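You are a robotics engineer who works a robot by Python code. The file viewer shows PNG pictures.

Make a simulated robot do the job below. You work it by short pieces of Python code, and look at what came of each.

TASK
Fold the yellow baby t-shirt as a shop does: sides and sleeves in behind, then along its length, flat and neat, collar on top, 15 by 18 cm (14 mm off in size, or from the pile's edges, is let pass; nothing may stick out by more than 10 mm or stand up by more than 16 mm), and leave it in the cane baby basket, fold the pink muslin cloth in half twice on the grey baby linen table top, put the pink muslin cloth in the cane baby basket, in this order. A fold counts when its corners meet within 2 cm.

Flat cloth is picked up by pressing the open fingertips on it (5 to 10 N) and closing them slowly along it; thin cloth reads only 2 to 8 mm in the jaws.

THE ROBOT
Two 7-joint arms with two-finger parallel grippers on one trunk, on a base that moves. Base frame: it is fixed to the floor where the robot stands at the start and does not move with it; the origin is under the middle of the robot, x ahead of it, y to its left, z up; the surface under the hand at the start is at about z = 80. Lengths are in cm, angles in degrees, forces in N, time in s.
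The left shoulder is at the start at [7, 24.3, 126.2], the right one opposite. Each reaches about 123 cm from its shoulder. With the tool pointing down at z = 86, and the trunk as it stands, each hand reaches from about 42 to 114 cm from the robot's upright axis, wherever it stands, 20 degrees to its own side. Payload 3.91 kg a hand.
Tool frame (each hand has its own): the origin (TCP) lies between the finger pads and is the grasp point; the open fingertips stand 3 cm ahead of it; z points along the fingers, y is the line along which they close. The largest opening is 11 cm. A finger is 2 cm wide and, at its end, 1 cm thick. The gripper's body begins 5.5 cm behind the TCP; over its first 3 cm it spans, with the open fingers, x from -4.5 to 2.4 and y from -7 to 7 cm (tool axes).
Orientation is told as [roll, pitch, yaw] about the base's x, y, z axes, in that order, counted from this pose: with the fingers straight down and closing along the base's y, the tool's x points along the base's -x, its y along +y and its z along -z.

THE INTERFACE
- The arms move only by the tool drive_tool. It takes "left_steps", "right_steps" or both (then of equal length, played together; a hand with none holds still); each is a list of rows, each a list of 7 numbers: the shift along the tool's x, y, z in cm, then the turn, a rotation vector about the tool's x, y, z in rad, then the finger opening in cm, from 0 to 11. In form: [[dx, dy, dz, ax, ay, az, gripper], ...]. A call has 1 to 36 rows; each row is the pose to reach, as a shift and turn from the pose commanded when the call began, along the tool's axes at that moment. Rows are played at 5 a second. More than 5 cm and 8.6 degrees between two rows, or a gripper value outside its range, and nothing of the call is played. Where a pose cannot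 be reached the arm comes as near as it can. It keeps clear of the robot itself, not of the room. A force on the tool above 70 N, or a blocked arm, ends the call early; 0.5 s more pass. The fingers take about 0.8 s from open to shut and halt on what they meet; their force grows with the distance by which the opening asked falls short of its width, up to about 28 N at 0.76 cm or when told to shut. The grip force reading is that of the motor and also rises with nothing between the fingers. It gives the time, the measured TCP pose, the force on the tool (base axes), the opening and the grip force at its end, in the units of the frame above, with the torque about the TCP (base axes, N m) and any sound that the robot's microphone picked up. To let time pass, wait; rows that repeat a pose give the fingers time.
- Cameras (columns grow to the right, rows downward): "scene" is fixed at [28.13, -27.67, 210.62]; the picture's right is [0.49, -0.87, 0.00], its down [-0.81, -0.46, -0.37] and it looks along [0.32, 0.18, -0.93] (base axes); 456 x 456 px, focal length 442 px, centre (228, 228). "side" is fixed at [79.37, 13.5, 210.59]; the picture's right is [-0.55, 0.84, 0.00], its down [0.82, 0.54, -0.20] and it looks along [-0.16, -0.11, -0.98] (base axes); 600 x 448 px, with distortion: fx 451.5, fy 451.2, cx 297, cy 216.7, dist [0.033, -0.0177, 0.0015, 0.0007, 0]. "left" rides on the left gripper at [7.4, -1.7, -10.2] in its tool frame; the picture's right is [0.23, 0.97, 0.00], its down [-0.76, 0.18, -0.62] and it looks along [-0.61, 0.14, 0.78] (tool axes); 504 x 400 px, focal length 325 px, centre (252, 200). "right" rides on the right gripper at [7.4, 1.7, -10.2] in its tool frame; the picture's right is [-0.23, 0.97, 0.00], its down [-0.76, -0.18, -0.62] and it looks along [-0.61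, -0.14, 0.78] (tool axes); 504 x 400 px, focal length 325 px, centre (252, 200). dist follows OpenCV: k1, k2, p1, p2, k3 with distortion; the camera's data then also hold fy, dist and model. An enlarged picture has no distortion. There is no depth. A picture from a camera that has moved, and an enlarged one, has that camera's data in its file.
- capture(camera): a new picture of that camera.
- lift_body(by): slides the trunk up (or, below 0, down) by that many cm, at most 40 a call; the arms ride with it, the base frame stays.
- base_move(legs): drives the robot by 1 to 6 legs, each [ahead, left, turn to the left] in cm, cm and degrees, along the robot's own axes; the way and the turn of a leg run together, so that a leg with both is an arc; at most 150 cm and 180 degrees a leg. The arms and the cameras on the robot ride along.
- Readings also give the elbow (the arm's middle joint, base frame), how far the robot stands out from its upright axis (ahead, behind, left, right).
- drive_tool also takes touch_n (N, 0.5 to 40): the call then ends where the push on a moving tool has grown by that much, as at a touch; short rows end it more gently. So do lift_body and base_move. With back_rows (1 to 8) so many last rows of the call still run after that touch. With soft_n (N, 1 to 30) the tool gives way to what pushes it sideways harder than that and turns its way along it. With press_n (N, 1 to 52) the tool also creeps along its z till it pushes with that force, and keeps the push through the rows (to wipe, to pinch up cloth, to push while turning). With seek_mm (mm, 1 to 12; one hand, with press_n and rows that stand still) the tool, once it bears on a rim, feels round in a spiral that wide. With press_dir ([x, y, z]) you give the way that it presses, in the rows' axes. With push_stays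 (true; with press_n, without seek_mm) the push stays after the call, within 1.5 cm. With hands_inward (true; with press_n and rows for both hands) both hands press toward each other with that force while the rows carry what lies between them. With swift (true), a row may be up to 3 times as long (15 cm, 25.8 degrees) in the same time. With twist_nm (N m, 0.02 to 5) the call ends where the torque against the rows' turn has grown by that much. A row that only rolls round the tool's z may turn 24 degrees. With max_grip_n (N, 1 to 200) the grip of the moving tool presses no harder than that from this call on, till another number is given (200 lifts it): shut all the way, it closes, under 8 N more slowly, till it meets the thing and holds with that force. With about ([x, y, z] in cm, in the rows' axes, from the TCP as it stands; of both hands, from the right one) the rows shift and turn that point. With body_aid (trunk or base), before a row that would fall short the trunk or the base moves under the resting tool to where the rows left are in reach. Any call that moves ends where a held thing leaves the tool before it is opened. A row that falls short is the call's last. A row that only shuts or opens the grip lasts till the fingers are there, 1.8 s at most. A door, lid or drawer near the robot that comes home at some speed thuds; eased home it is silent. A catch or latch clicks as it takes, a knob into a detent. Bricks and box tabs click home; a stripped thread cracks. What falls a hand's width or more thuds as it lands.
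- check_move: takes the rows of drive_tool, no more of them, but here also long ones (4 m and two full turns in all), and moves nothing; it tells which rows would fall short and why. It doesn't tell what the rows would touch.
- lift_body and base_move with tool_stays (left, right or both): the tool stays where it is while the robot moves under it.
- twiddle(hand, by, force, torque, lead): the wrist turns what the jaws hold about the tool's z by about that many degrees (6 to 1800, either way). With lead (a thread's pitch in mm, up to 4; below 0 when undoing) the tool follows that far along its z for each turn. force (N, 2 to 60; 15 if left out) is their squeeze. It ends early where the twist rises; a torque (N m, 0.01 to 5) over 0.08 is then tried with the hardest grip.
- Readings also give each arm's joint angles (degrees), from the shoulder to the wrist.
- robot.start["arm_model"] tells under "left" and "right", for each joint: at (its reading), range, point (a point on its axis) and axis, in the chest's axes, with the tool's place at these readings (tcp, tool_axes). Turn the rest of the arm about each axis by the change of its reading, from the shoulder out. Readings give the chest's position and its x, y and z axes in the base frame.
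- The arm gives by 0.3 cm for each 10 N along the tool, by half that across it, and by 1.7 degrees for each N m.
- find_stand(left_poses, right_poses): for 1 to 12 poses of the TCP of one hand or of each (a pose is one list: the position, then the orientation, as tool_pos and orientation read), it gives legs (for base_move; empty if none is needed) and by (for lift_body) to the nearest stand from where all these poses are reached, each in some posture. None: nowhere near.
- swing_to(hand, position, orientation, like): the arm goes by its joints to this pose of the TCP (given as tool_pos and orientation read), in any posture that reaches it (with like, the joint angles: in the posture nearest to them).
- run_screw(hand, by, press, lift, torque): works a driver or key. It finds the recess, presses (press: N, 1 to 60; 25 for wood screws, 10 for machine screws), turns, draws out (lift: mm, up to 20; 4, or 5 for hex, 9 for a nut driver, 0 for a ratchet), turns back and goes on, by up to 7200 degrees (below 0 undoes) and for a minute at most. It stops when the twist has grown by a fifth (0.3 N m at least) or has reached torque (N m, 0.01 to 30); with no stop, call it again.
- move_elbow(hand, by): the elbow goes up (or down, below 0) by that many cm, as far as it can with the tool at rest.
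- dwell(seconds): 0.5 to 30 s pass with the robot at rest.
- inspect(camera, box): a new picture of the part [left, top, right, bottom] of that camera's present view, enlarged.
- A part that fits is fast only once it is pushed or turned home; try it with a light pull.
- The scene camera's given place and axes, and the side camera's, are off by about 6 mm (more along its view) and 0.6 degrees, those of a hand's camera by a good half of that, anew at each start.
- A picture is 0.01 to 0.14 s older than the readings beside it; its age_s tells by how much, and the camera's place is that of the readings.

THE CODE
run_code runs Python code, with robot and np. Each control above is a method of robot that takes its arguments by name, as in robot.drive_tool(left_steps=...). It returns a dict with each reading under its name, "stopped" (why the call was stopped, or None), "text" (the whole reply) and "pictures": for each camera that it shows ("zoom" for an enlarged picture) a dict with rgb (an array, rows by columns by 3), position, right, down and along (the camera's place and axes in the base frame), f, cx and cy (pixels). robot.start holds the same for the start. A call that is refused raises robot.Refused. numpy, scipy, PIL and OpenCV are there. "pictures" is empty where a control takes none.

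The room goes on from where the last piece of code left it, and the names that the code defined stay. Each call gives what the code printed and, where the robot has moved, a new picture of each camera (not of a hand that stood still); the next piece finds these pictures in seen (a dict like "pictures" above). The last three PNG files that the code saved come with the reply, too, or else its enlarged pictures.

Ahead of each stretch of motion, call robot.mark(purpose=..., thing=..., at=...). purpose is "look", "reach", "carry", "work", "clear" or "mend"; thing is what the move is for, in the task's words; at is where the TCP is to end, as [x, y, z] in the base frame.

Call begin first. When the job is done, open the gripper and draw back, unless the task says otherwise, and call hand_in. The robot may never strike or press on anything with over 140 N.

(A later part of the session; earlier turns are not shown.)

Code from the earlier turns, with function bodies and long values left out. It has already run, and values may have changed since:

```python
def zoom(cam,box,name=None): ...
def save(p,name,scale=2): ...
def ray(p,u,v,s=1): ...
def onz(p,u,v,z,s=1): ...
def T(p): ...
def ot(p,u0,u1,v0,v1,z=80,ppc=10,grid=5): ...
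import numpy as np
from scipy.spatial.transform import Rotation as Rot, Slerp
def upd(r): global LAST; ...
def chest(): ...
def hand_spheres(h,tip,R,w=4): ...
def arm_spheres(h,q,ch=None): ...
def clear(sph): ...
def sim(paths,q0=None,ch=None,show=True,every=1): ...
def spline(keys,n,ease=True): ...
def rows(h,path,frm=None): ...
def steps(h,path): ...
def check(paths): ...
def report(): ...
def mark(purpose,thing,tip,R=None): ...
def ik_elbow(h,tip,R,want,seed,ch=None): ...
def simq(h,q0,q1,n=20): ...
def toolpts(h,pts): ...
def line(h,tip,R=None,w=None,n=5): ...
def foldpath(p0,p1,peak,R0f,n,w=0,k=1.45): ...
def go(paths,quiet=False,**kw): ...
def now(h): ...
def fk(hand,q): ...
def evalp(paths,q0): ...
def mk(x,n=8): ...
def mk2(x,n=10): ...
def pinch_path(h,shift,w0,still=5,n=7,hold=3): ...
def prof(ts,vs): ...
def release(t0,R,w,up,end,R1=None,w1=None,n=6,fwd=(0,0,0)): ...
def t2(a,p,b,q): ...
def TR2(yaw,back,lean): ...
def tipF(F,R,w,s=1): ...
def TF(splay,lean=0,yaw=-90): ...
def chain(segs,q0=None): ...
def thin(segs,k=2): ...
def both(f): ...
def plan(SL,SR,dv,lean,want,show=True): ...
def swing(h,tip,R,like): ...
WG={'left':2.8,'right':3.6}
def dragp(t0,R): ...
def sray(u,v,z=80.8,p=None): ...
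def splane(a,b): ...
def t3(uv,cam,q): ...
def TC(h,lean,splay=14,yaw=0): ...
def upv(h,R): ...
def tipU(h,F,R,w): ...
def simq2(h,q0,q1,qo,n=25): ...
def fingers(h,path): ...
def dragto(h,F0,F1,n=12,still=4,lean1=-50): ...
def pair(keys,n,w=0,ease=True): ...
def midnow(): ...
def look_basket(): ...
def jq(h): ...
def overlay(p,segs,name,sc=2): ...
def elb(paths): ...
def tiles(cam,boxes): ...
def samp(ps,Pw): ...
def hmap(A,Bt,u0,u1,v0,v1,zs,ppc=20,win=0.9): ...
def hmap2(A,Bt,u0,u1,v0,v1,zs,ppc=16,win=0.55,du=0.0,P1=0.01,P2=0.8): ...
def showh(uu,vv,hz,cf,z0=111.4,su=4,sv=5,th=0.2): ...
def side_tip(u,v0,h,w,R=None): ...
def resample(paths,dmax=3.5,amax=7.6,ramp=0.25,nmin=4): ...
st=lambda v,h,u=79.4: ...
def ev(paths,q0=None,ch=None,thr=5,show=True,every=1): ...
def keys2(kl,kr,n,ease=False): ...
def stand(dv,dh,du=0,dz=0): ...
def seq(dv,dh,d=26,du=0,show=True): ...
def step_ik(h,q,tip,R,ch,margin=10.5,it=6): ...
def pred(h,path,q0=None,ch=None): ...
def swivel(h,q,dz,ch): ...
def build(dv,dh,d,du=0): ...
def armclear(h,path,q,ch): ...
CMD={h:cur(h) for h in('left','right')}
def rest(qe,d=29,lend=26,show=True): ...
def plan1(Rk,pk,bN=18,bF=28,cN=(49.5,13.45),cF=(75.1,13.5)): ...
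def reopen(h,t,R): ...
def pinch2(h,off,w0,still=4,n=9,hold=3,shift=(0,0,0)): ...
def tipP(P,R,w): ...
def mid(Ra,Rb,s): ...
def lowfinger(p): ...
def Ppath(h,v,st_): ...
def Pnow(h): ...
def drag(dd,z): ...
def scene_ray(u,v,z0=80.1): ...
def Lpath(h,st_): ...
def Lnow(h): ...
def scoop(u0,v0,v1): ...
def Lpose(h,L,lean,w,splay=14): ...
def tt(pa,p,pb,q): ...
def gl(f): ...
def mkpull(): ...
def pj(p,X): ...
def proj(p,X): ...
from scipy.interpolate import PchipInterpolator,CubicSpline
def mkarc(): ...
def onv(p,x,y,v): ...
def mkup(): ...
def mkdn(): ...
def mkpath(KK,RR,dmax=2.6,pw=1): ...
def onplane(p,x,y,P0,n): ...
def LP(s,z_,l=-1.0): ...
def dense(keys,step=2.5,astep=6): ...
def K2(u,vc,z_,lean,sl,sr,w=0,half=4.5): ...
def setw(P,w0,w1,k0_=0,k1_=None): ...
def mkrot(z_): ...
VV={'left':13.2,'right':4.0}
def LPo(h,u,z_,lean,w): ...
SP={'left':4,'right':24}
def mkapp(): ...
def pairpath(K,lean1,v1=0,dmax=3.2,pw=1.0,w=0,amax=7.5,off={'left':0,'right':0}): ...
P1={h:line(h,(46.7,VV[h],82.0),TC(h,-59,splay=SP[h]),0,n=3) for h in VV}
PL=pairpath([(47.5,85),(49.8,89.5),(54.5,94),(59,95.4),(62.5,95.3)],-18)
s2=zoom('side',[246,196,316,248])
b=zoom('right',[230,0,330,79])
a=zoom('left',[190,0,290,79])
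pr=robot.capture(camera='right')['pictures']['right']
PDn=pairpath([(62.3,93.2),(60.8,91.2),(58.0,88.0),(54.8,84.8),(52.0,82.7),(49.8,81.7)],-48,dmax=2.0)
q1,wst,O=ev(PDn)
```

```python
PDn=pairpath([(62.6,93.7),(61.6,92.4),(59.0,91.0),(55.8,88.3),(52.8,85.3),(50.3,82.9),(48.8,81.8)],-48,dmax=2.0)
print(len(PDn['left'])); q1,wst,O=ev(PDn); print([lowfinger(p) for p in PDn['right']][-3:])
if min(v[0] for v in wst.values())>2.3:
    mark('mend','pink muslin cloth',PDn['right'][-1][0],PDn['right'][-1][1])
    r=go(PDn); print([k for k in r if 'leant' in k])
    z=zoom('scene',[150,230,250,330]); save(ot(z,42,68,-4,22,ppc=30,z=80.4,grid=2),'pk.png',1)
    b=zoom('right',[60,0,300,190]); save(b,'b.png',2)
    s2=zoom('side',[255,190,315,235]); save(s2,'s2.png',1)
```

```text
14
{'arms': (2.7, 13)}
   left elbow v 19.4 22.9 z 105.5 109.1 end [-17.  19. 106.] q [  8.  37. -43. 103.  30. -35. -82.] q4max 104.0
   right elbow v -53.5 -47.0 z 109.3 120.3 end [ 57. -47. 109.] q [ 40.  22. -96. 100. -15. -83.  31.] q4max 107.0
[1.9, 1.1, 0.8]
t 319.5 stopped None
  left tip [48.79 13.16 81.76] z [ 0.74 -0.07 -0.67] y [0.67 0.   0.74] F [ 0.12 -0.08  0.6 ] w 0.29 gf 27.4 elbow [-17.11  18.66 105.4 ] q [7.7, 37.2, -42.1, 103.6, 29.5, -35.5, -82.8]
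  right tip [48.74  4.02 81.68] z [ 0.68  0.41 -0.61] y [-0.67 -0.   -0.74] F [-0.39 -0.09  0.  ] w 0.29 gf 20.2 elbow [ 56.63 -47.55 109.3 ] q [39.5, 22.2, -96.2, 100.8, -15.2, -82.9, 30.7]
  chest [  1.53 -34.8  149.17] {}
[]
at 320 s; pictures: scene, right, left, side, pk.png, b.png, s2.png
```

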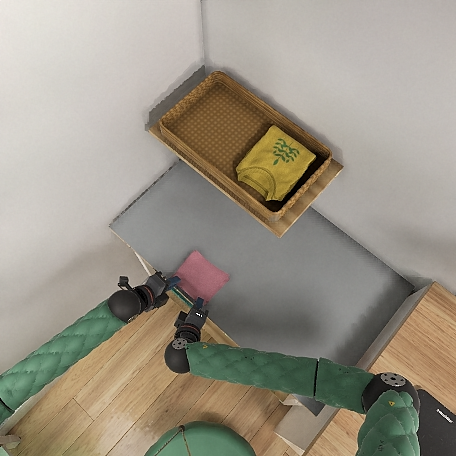

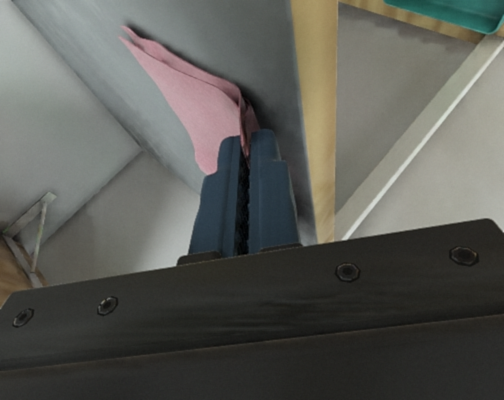

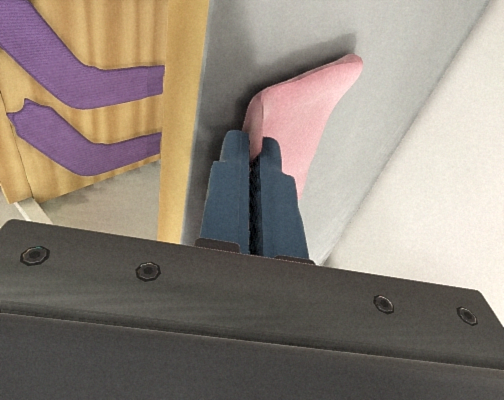

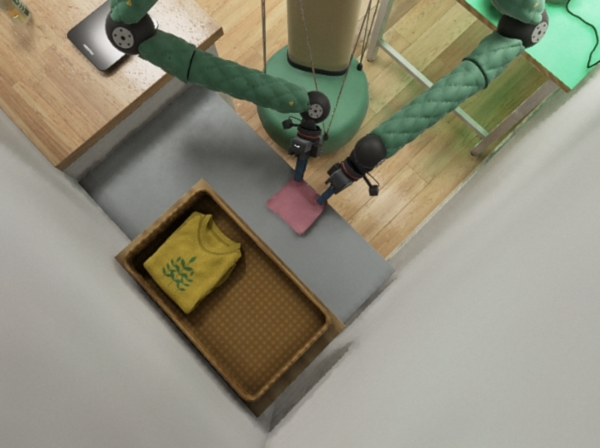

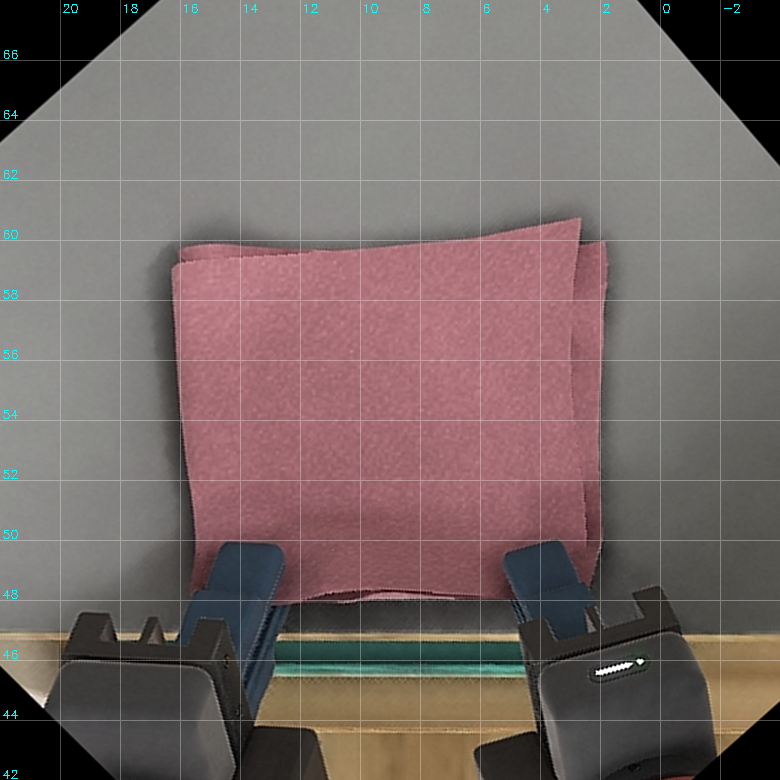

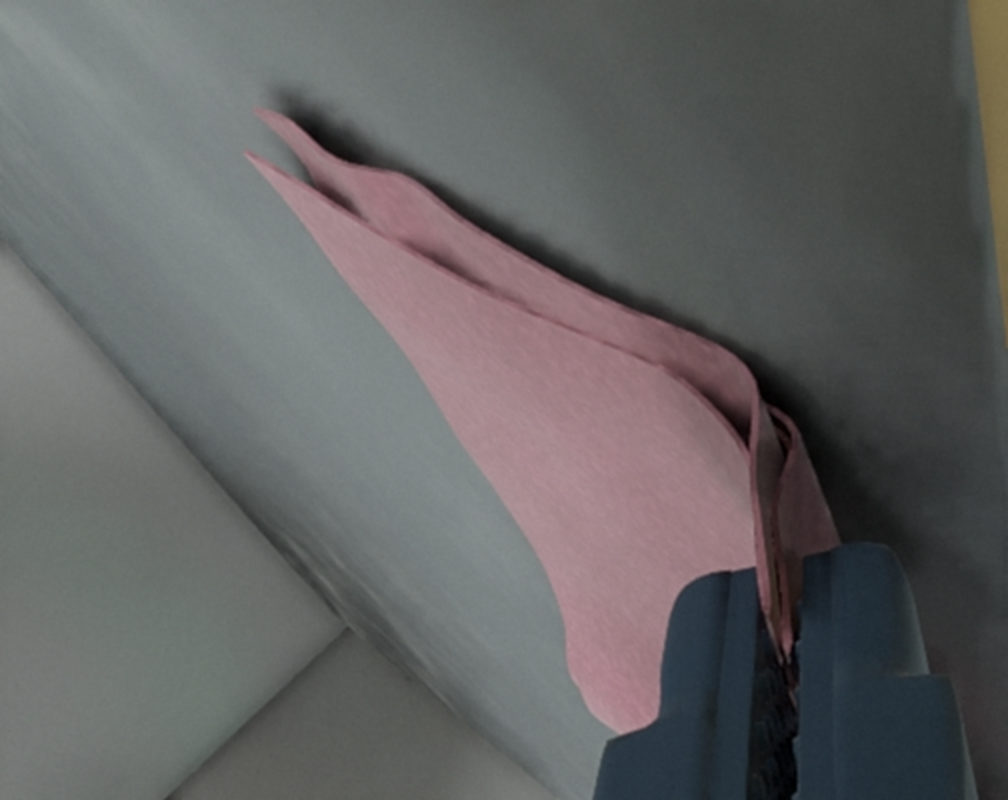

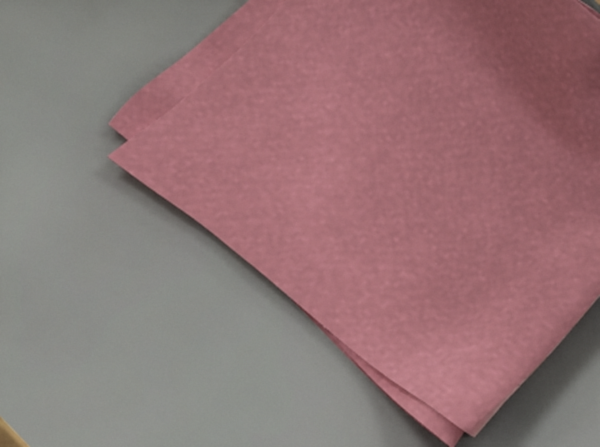

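```python
def mk(keysets,dmax=3.4,amax=8,n=70):
    """keysets[h]: list of (s,tip,R,w) with s in (0,1]; starts from now(h)"""
    out={}
    for h,ks in keysets.items():
        t_,Ra=now(h); ks=[(0,t_,Ra,WG.get(h,0))]+list(ks); S=np.array([k[0] for k in ks],float)
        cs=PchipInterpolator(S,np.array([k[1] for k in ks],float)); sl=Slerp(S,Rot.from_matrix([k[2] for k in ks]))
        out[h]=[(cs(x),sl(min(x,S[-1])).as_matrix(),float(np.interp(x,S,[k[3] for k in ks]))) for x in np.linspace(0,1,n+1)[1:]]
    return resample(out,dmax=dmax,amax=amax)
Cc=np.array([54.0,9.1])
tl_,Ra=now('left'); tr_,Rb=now('right')
def up_(R_): return R_[:,1] if R_[2,1]>0 else -R_[:,1]
PRel={h:[(now(h)[0]+up_(now(h)[1])*w/2*0.7+np.array([du,0,dz]),now(h)[1],w) for du,dz,w in[(0,0,1.0),(-0.1,-0.05,2.0),(-0.7,-0.05,2.2),(-1.8,0.0,2.2),(-3.0,0.3,2.2)]] for h in VV}
print([lowfinger(p) for p in PRel['right']],[lowfinger(p) for p in PRel['left']])
sv=dict(CMD); svw=dict(WG)
for h in VV: CMD[h]=PRel[h][-1][:2]; WG[h]=2.2
RL1=TC('left',0,splay=0,yaw=96)
PM=mk({'left':[(0.25,(45.8,13.0,86.0),mid(Ra,RL1,0.22),3),(0.55,(49.5,11.5,87.0),mid(Ra,RL1,0.6),5),(0.82,(53.3,9.6,84.2),mid(Ra,RL1,0.93),5.5),(1,(Cc[0],Cc[1],80.7),RL1,5.5)],
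       'right':[(0.3,(43.0,0.5,83.0),TC('right',-52,splay=24),3),(0.7,(41.0,-2.5,82.0),TC('right',-60,splay=24),4.5),(1,(41.0,-2.5,81.5),TC('right',-62,splay=24),4.5)]})
CMD.update(sv); WG.update(svw)
PM={h:PRel[h]+PM[h] for h in VV}; print(len(PM['left'])); q1,wst,O=ev(PM)
ss=np.arange(1,17)/16; ss=0.55*ss+0.45*(0.5-0.5*np.cos(np.pi*ss))
def mkrot(z_): return {'left':[(np.array([Cc[0]+1.2*np.sin(np.pi*s)-0.9*s,Cc[1]-3.5*s,z_]),TC('left',0,splay=0,yaw=96-96*s),5.5) for s in ss]}
q2,wst,O=ev(mkrot(80.3),q0=q1); print(np.diff(np.r_[0,96*ss]).round(1))
```

```text
[0.7, 0.5, 0.5, 0.7, 1.8] [0.9, 0.7, 0.7, 1.0, 2.2]
22
{'arms': (2.7, 4)}
   left elbow v -4.8 19.5 z 96.5 106.0 end [ 6. -5. 97.] q [  12.   -1.  -18.   89.    2. -101.  -10.] q4max 112.0
   right elbow v -48.8 -46.7 z 106.6 109.7 end [ 53. -48. 107.] q [  35.   21. -105.  103.  -31.  -97.   32.] q4max 105.0
{'arms': (3.0, 0)}
   left elbow v -4.2 10.5 z 97.0 100.6 end [  3.  11. 101.] q [ 20.  16. -43.  91.  25. -96. -83.] q4max 91.0
[3.7 4.5 5.3 6.  6.6 7.  7.4 7.5 7.5 7.4 7.  6.6 6.  5.3 4.5 3.7]
at 320 s; pictures: none, as the robot has not moved
```

```python
mark('mend','pink muslin cloth',PM['left'][-1][0],PM['left'][-1][1])
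r=go(PM); print([k for k in r if 'leant' in k])
z=zoom('scene',[150,230,250,330]); save(ot(z,42,68,-4,22,ppc=30,z=80.4,grid=2),'pk.png',1)
b=zoom('right',[110,40,290,183]); save(b,'b.png',2)
s2=zoom('side',[250,175,330,235]); save(s2,'s2.png',1)
```

```text
t 325.1 stopped None
  left tip [53.99  9.04 80.72] z [ 0.  0. -1.] y [-0.1   0.99  0.  ] F [ 1.33 -0.01 -2.1 ] w 5.47 gf 0.0 elbow [ 5.77 -5.28 96.9 ] q [11.3, -0.8, -17.7, 90.5, 2.6, -101.1, -10.1]
  right tip [40.86 -2.48 81.4 ] z [ 0.81  0.41 -0.43] y [-0.47 -0.   -0.88] F [-0.45 -0.3  -0.2 ] w 4.5 gf 0.1 elbow [ 53.21 -48.3  106.4 ] q [35.3, 20.7, -104.9, 103.1, -31.9, -97.5, 31.3]
  chest [  1.73 -35.07 149.17] {}
[]
at 325 s; pictures: scene, right, left, side, pk.png, b.png, s2.png
```

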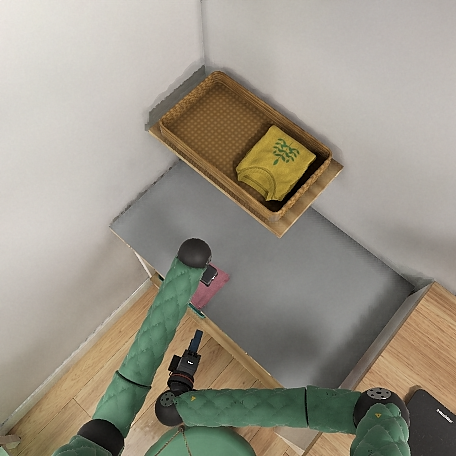

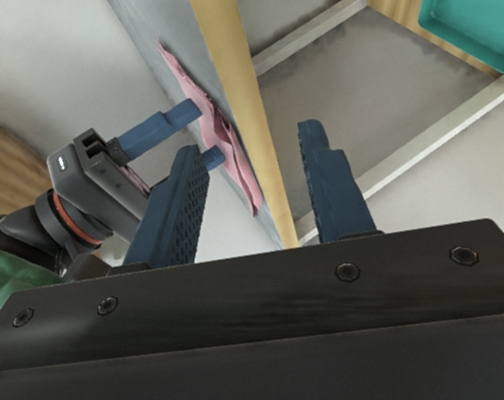

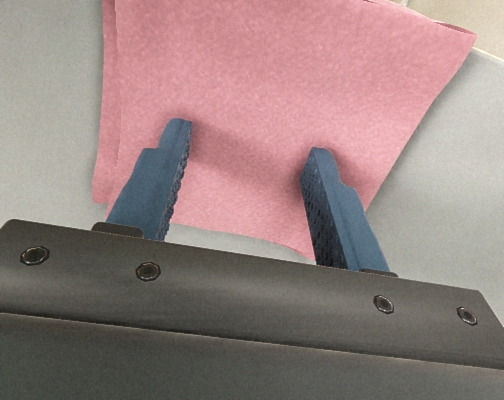

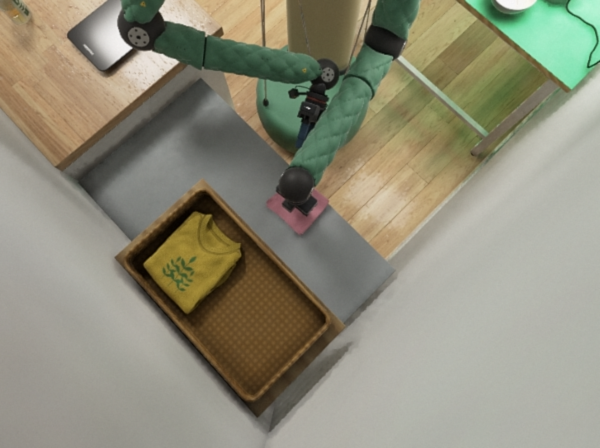

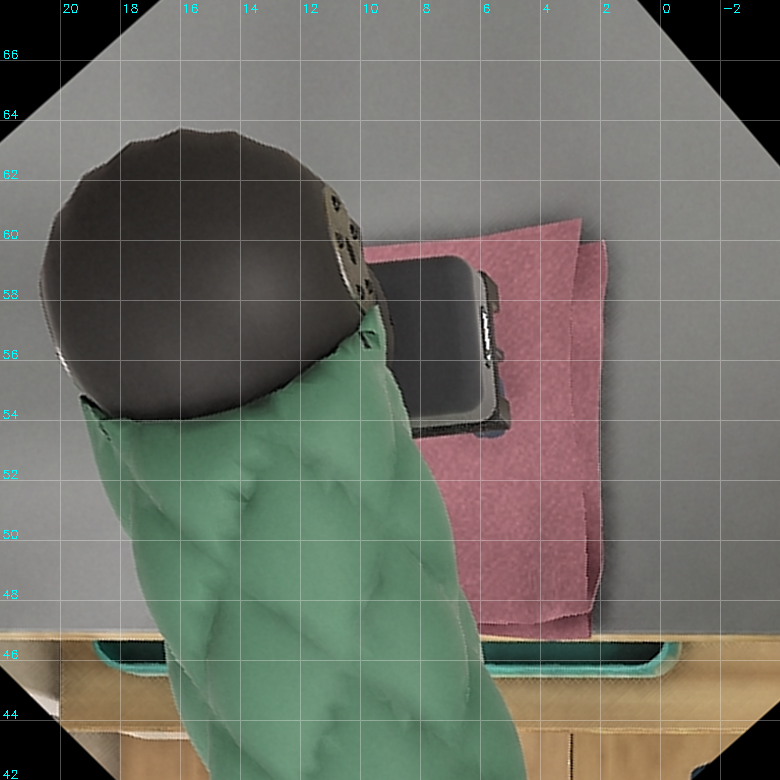

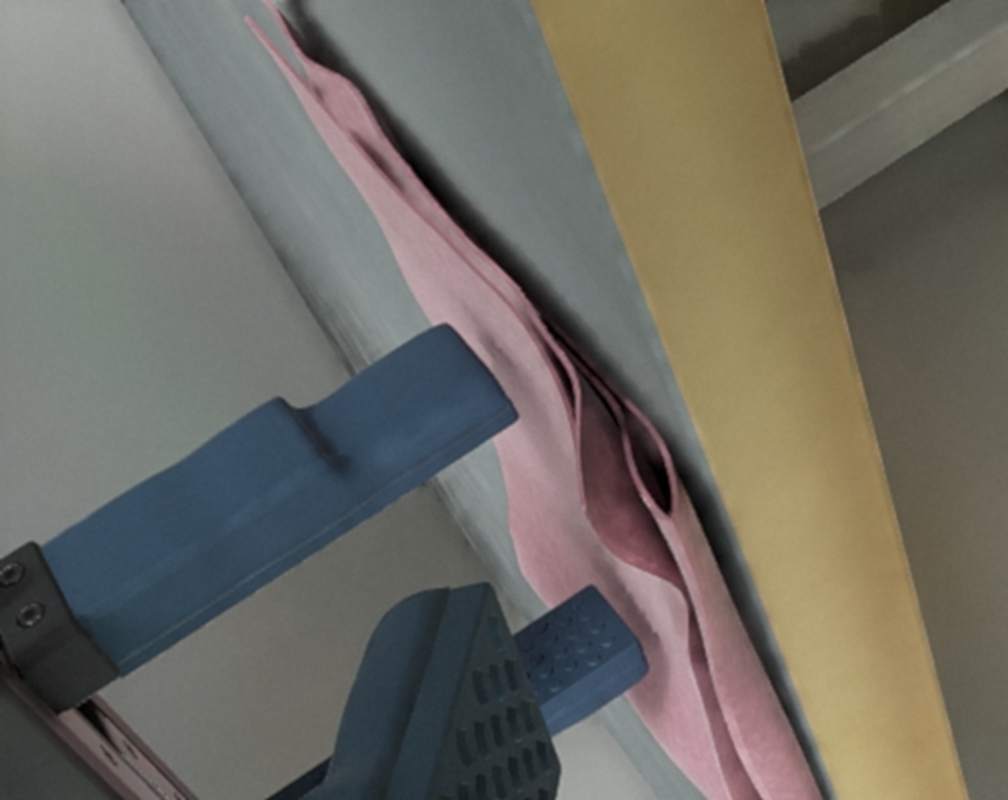

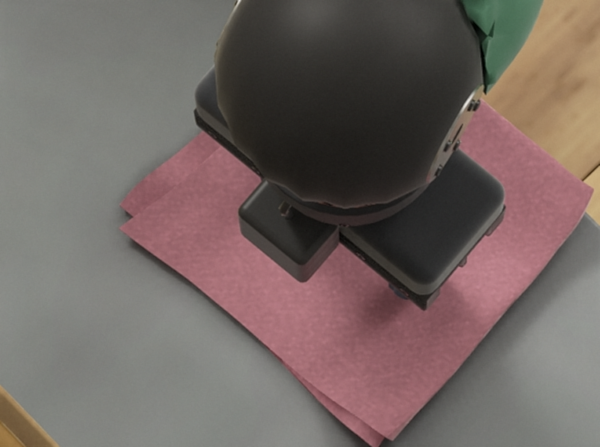

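```python
t_,Ra=now('left'); Cc=t_[:2].copy()
PRo=mkrot(t_[2]); PRo={'left':[(t_,Ra,5.5)]*2+PRo['left']}
mark('mend','pink muslin cloth',(53.1,5.6,80.3),PRo['left'][-1][1])
r=go(PRo,press_n=3.0); print([k for k in r if 'leant' in k])
z=zoom('scene',[150,230,250,330]); save(ot(z,40,66,-8,18,ppc=30,z=80.4,grid=2),'pk.png',1)
b=zoom('right',[130,30,310,173]); save(b,'b.png',2)
s2=zoom('side',[250,160,330,220]); save(s2,'s2.png',1)
```

```text
t 329.1 stopped None
  left tip [53.06  5.7  80.26] z [-0.  0. -1.] y [ 1. -0. -0.] F [2.14 0.06 3.5 ] w 5.47 gf 0.1 elbow [  2.79  11.06 101.  ] q [20.4, 16.8, -43.8, 92.5, 25.7, -95.6, -81.5]
  right tip [40.83 -2.43 81.4 ] z [ 0.81  0.41 -0.43] y [-0.47 -0.   -0.88] F [-0.74 -0.37  0.  ] w 4.5 gf 0.1 elbow [ 53.21 -48.3  106.4 ] q [35.3, 20.7, -104.9, 103.1, -31.9, -97.5, 31.3]
  chest [  1.68 -34.97 149.17] {}
[]
at 329 s; pictures: scene, left, side, pk.png, b.png, s2.png
```

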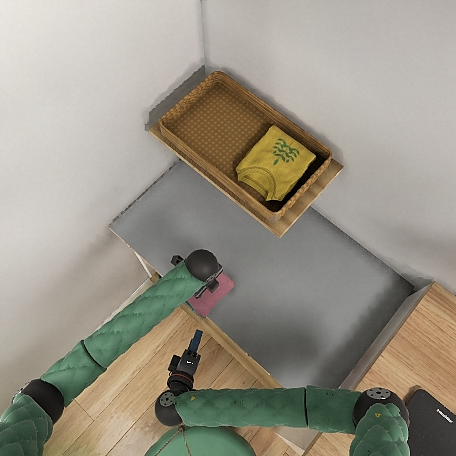

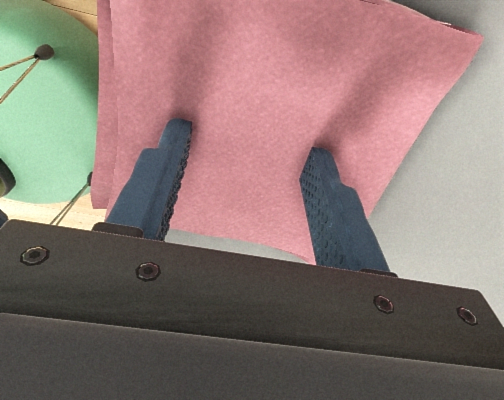

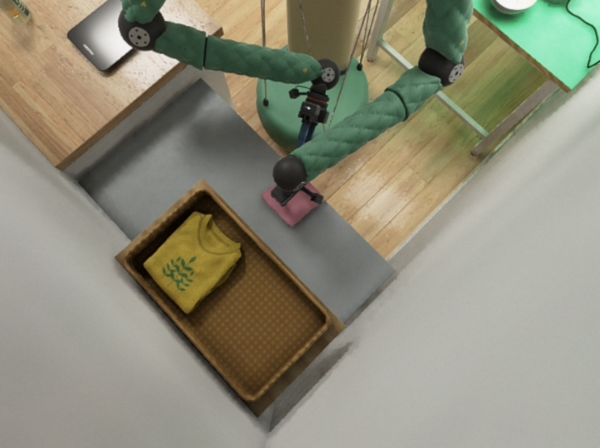

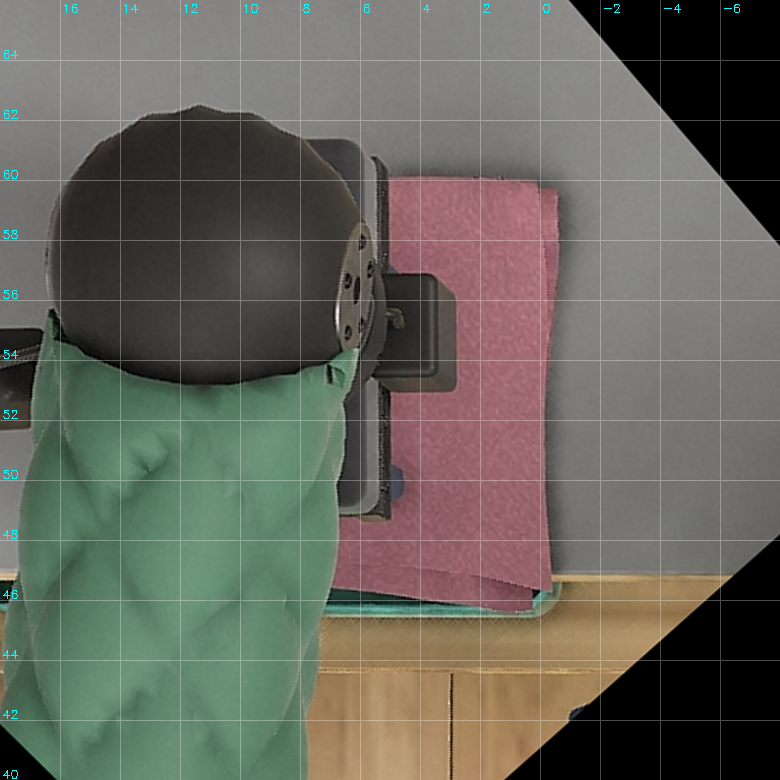

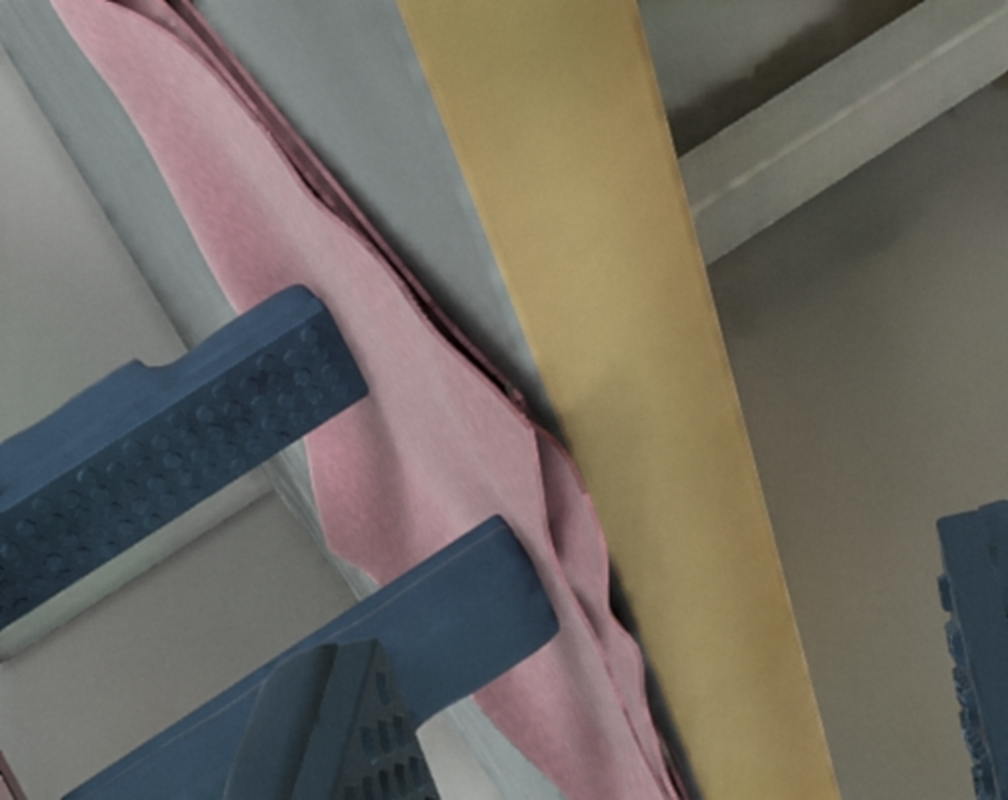

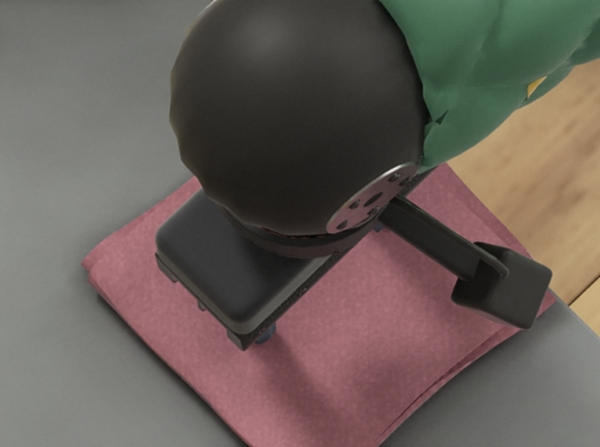

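```python
b=zoom('right',[195,80,255,128]); save(b,'b.png',2)
b2=zoom('right',[120,5,220,84]); save(b2,'b2.png',2)
for P in[(46.3,-0.35,80.5),(45.6,0.3,80.1),(47.3,0.3,80.1),(47.9,0,80.2),(48.5,0,80.2),(46.85,0,80)]: print(P,(pj(b,P)*2).round())
```

```text
(46.3, -0.35, 80.5) [464. 446.]
(45.6, 0.3, 80.1) [698. 616.]
(47.3, 0.3, 80.1) [469. 361.]
(47.9, 0, 80.2) [347. 234.]
(48.5, 0, 80.2) [272. 150.]
(46.85, 0, 80) [528. 357.]
at 329 s; pictures: b.png, b2.png
```

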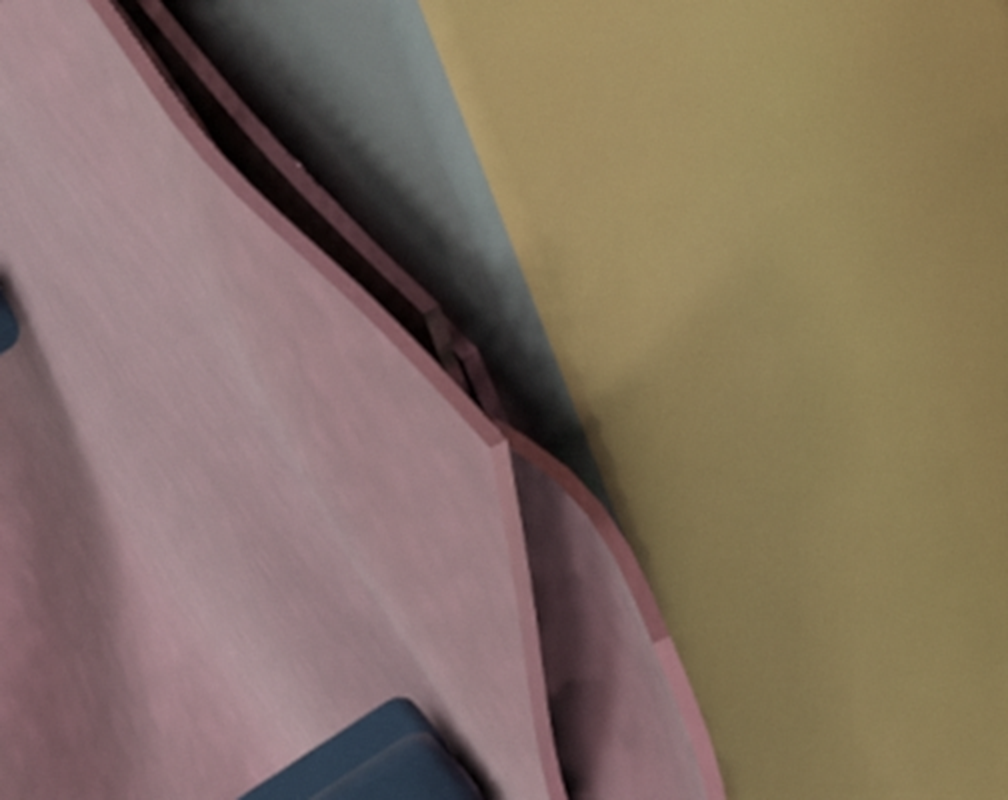

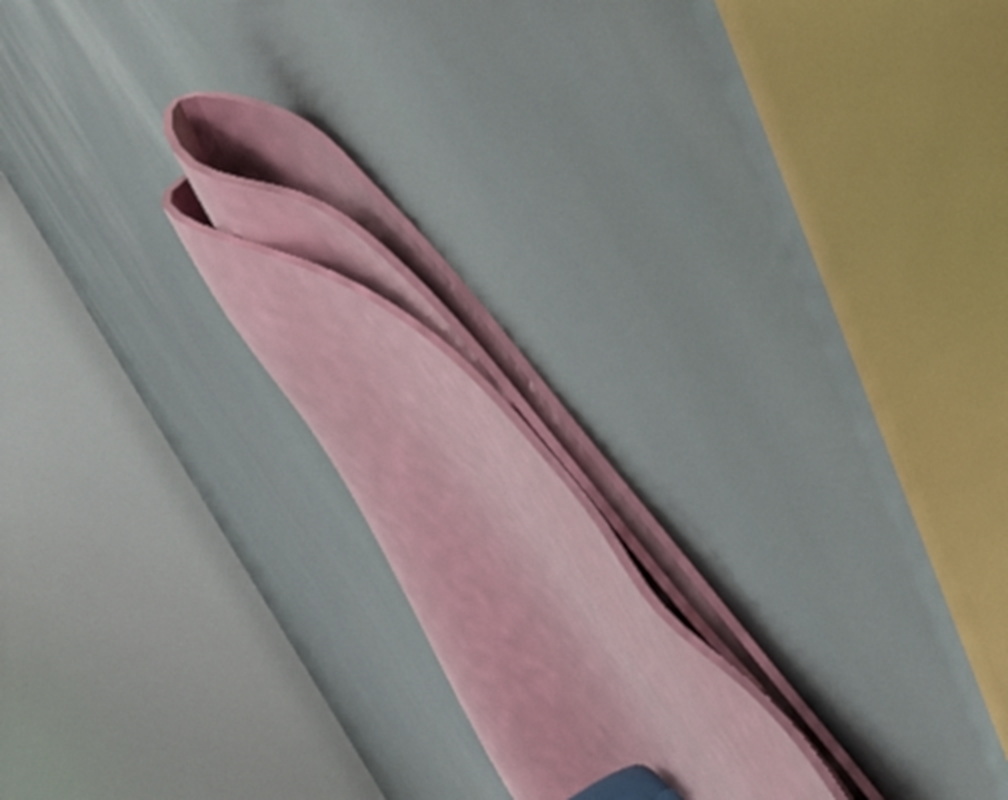

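```python
for nm,(x,y),zs in[('L2',(437,312),(80.2,80.3,80.4)),('L1',(472,342),(80.08,80.15,80.25)),('L4',(505,443),(80.4,80.55,80.7)),('L3',(668,638),(80.1,80.25,80.4))]:
    print(nm,[T(onz(b,(x-33)/2,y/2,zz)).round(2).tolist() for zz in zs])
s1=zoom('scene',[190,300,220,330]); save(s1,'s1.png',2)
```

```text
L2 [[47.54, 0.14, 80.2], [47.15, -0.23, 80.3], [46.76, -0.61, 80.4]]
L1 [[47.68, 0.5, 80.08], [47.41, 0.24, 80.15], [47.03, -0.13, 80.25]]
L4 [[46.56, -0.08, 80.4], [45.97, -0.67, 80.55], [45.39, -1.25, 80.7]]
L3 [[46.51, 1.21, 80.1], [45.97, 0.62, 80.25], [45.43, 0.03, 80.4]]
at 329 s; pictures: s1.png
```

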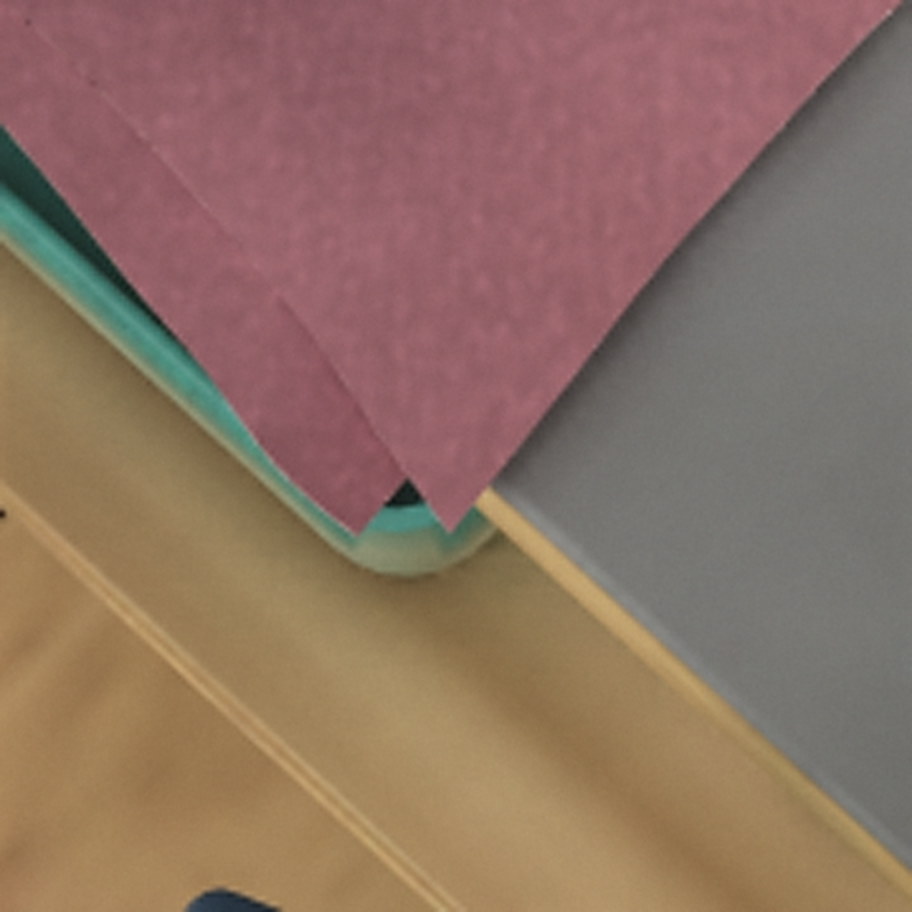

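```python
tl_,Ra=now('left'); print(tl_)
def LR(u,z_,lean,w,v=0.8): return Lpose('right',(u,v,z_),lean,w,splay=16)
tr_,Rb=now('right')
PM=mk({'left':[(0.45,tl_+[-0.7,0,0],Ra,5.5),(1,tl_+[-0.7,0,0],Ra,5.5)],
       'right':[(0.45,)+LR(43.6,78.2,-62,4,v=0.2),(0.75,)+LR(45.5,78.7,-63,3.7),(1,)+LR(46.05,79.9,-64,3.5)]},dmax=1.8)
print(len(PM['left'])); q1,wst,O=ev(PM); print([lowfinger(p) for p in PM['right']])
```

```text
[53.03  5.7  80.16]
7
{}
   left elbow v 11.2 11.3 z 100.8 100.9 end [  3.  11. 101.] q [ 20.  17. -44.  92.  26. -95. -82.] q4max 92.0
   right elbow v -47.9 -45.1 z 105.9 106.9 end [ 54. -45. 107.] q [  37.   18. -100.   96.  -26.  -99.   29.] q4max 102.0
[5.1, 4.1, 3.0, 2.0, 1.6, 0.7, 0.6]
at 329 s; pictures: none, as the robot has not moved
```

```python
mark('mend','pink muslin cloth',PM['right'][-1][0],PM['right'][-1][1])
r=go(PM); print([k for k in r if 'leant' in k]); print(Lnow('right'))
s1=zoom('scene',[183,293,223,333]); save(ot(s1,42,52,-4,8,ppc=60,z=80.3,grid=1),'pk.png',1)
b=zoom('right',[200,70,340,181]); save(b,'b.png',2)
```

```text
t 331.8 stopped None
  left tip [52.31  5.63 80.26] z [ 0.  0. -1.] y [ 1. -0.  0.] F [2.66 0.48 3.4 ] w 5.47 gf 0.0 elbow [  2.04  11.2  100.8 ] q [19.8, 17.4, -43.7, 93.6, 25.8, -95.8, -81.4]
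  right tip [46.69  0.84 81.38] z [ 0.86  0.27 -0.42] y [-0.44  0.   -0.9 ] F [-1.05 -0.33 -0.1 ] w 3.53 gf 0.0 elbow [ 53.52 -45.06 106.9 ] q [37.2, 18.0, -100.7, 97.0, -26.4, -99.9, 29.5]
  chest [  1.7  -34.91 149.12] {}
[]
[45.91  0.84 79.8 ]
at 332 s; pictures: scene, right, left, side, pk.png, b.png
```

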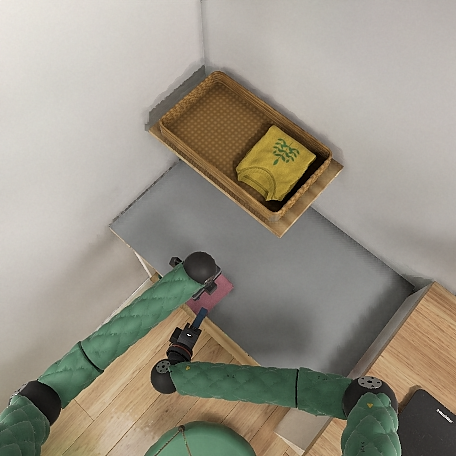

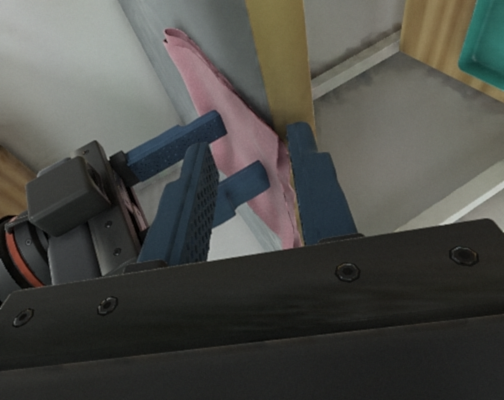

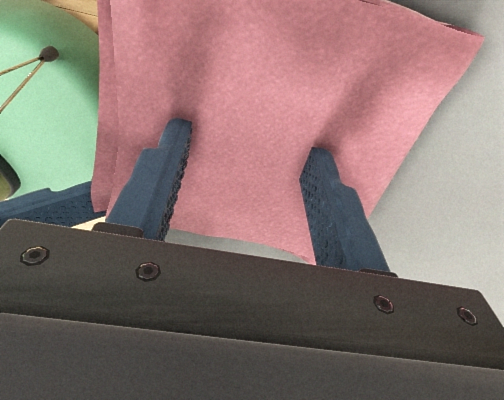

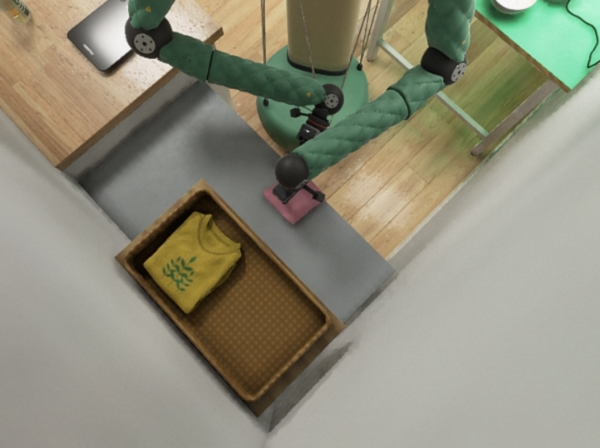

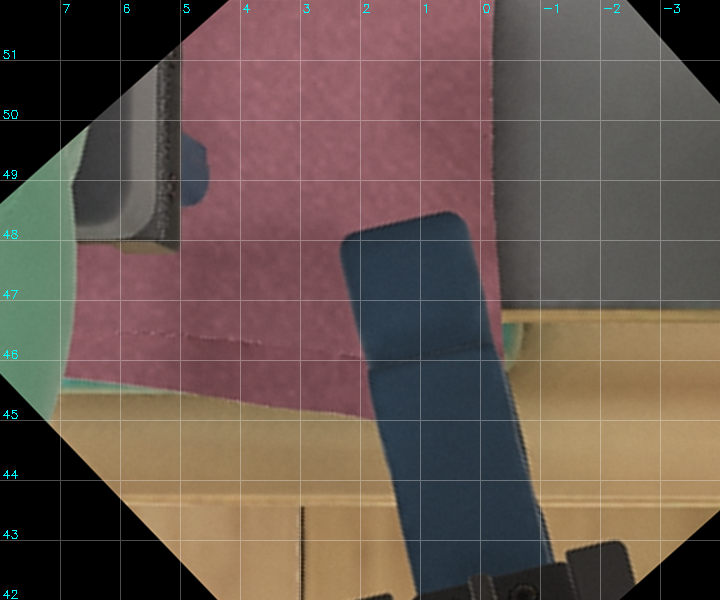

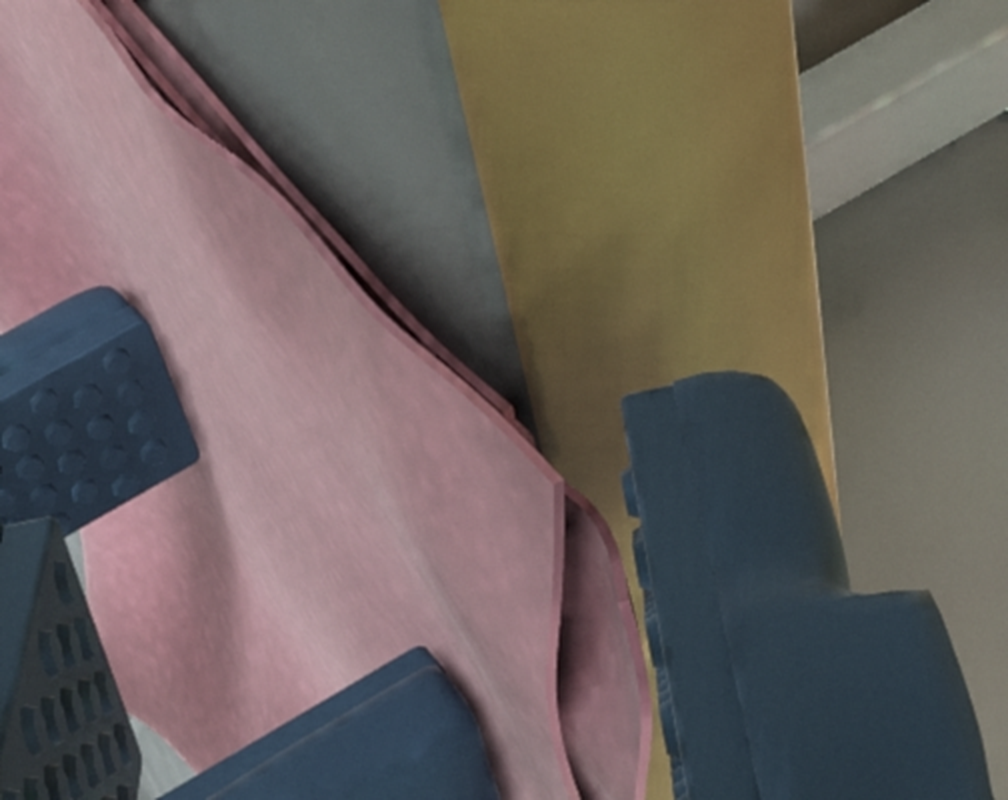

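```python
old={'L2':((47.54,0.14,80.2),(46.76,-0.61,80.4)),'L4':((46.56,-0.08,80.4),(45.39,-1.25,80.7)),'L3':((46.51,1.21,80.1),(45.43,0.03,80.4))}
new={'L2':(513,408),'L4':(562,483),'L3':(622,602)}
for k in old:
    p0,p1=np.array(old[k])+[-0.75,-0.07,0]; d0=(p1-p0)/np.linalg.norm(p1-p0)
    o,d_=ray(b,(new[k][0]-14)/2,new[k][1]/2); o=T(o); d_=T(d_); d_/=np.linalg.norm(d_)
    A_=np.array([d0,-d_]).T; x=np.linalg.lstsq(A_,o-p0,rcond=None)[0]; X0=p0+x[0]*d0; X1=o+x[1]*d_
    print(k,X0.round(2),X1.round(2),[onv(b,(new[k][0]-14)/2,new[k][1]/2,vv).round(2).tolist() for vv in(-0.4,0,0.3)])
```

```text
L2 [46.79  0.07 80.2 ] [46.78  0.08 80.2 ] [[46.28, -0.4, 80.4], [46.7, 0.0, 80.23], [47.01, 0.3, 80.11]]
L4 [45.85 -0.11 80.39] [45.84 -0.09 80.39] [[45.55, -0.4, 80.52], [45.93, 0.0, 80.35], [46.22, 0.3, 80.23]]
L3 [46.35  1.79 79.94] [46.38  1.75 79.92] [[44.54, -0.4, 80.76], [44.88, 0.0, 80.6], [45.14, 0.3, 80.49]]
at 332 s; pictures: none, as the robot has not moved
```

```python
P1={'right':[LR(u,z_,le,w) for u,z_,le,w in[(46.15,79.95,-64,3.5),(46.3,80.4,-65,3.3),(46.45,80.9,-66,3.1),(46.8,81.3,-66,3.0),(47.3,81.42,-66,3.0),(47.4,81.42,-66,3.0)]]}
q1,wst,O=ev(P1); print([lowfinger(p) for p in P1['right']])
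r=go(P1); print([k for k in r if 'leant' in k]); print(Lnow('right'))
s1=zoom('scene',[183,293,223,333]); save(ot(s1,42,52,-4,8,ppc=60,z=81.3,grid=1),'pk.png',1)
b=zoom('right',[200,70,340,181]); save(b,'b.png',2)
```

```text
{'arms': (4.7, 5)}
   right elbow v -44.9 -44.6 z 107.1 107.7 end [ 55. -45. 108.] q [  38.   19. -101.   97.  -27. -100.   29.] q4max 97.0
[0.5, 0.4, 0.6, 0.3, 0.4, 0.4]
t 333.3 stopped None
  left tip [52.3   5.63 80.26] z [ 0.  0. -1.] y [ 1. -0.  0.] F [2.95 0.55 3.1 ] w 5.47 gf 0.2 elbow [  2.04  11.2  100.8 ] q [19.8, 17.4, -43.7, 93.6, 25.8, -95.8, -81.4]
  right tip [47.94  0.86 82.67] z [ 0.88  0.28 -0.39] y [-0.41  0.   -0.91] F [-0.98 -0.21 -0.5 ] w 2.99 gf 0.0 elbow [ 54.27 -45.2  107.5 ] q [38.0, 18.6, -100.6, 97.6, -27.6, -100.6, 28.6]
  chest [  1.7  -34.91 149.12] {}
[]
[47.33  0.86 81.3 ]
at 333 s; pictures: scene, right, side, pk.png, b.png
```

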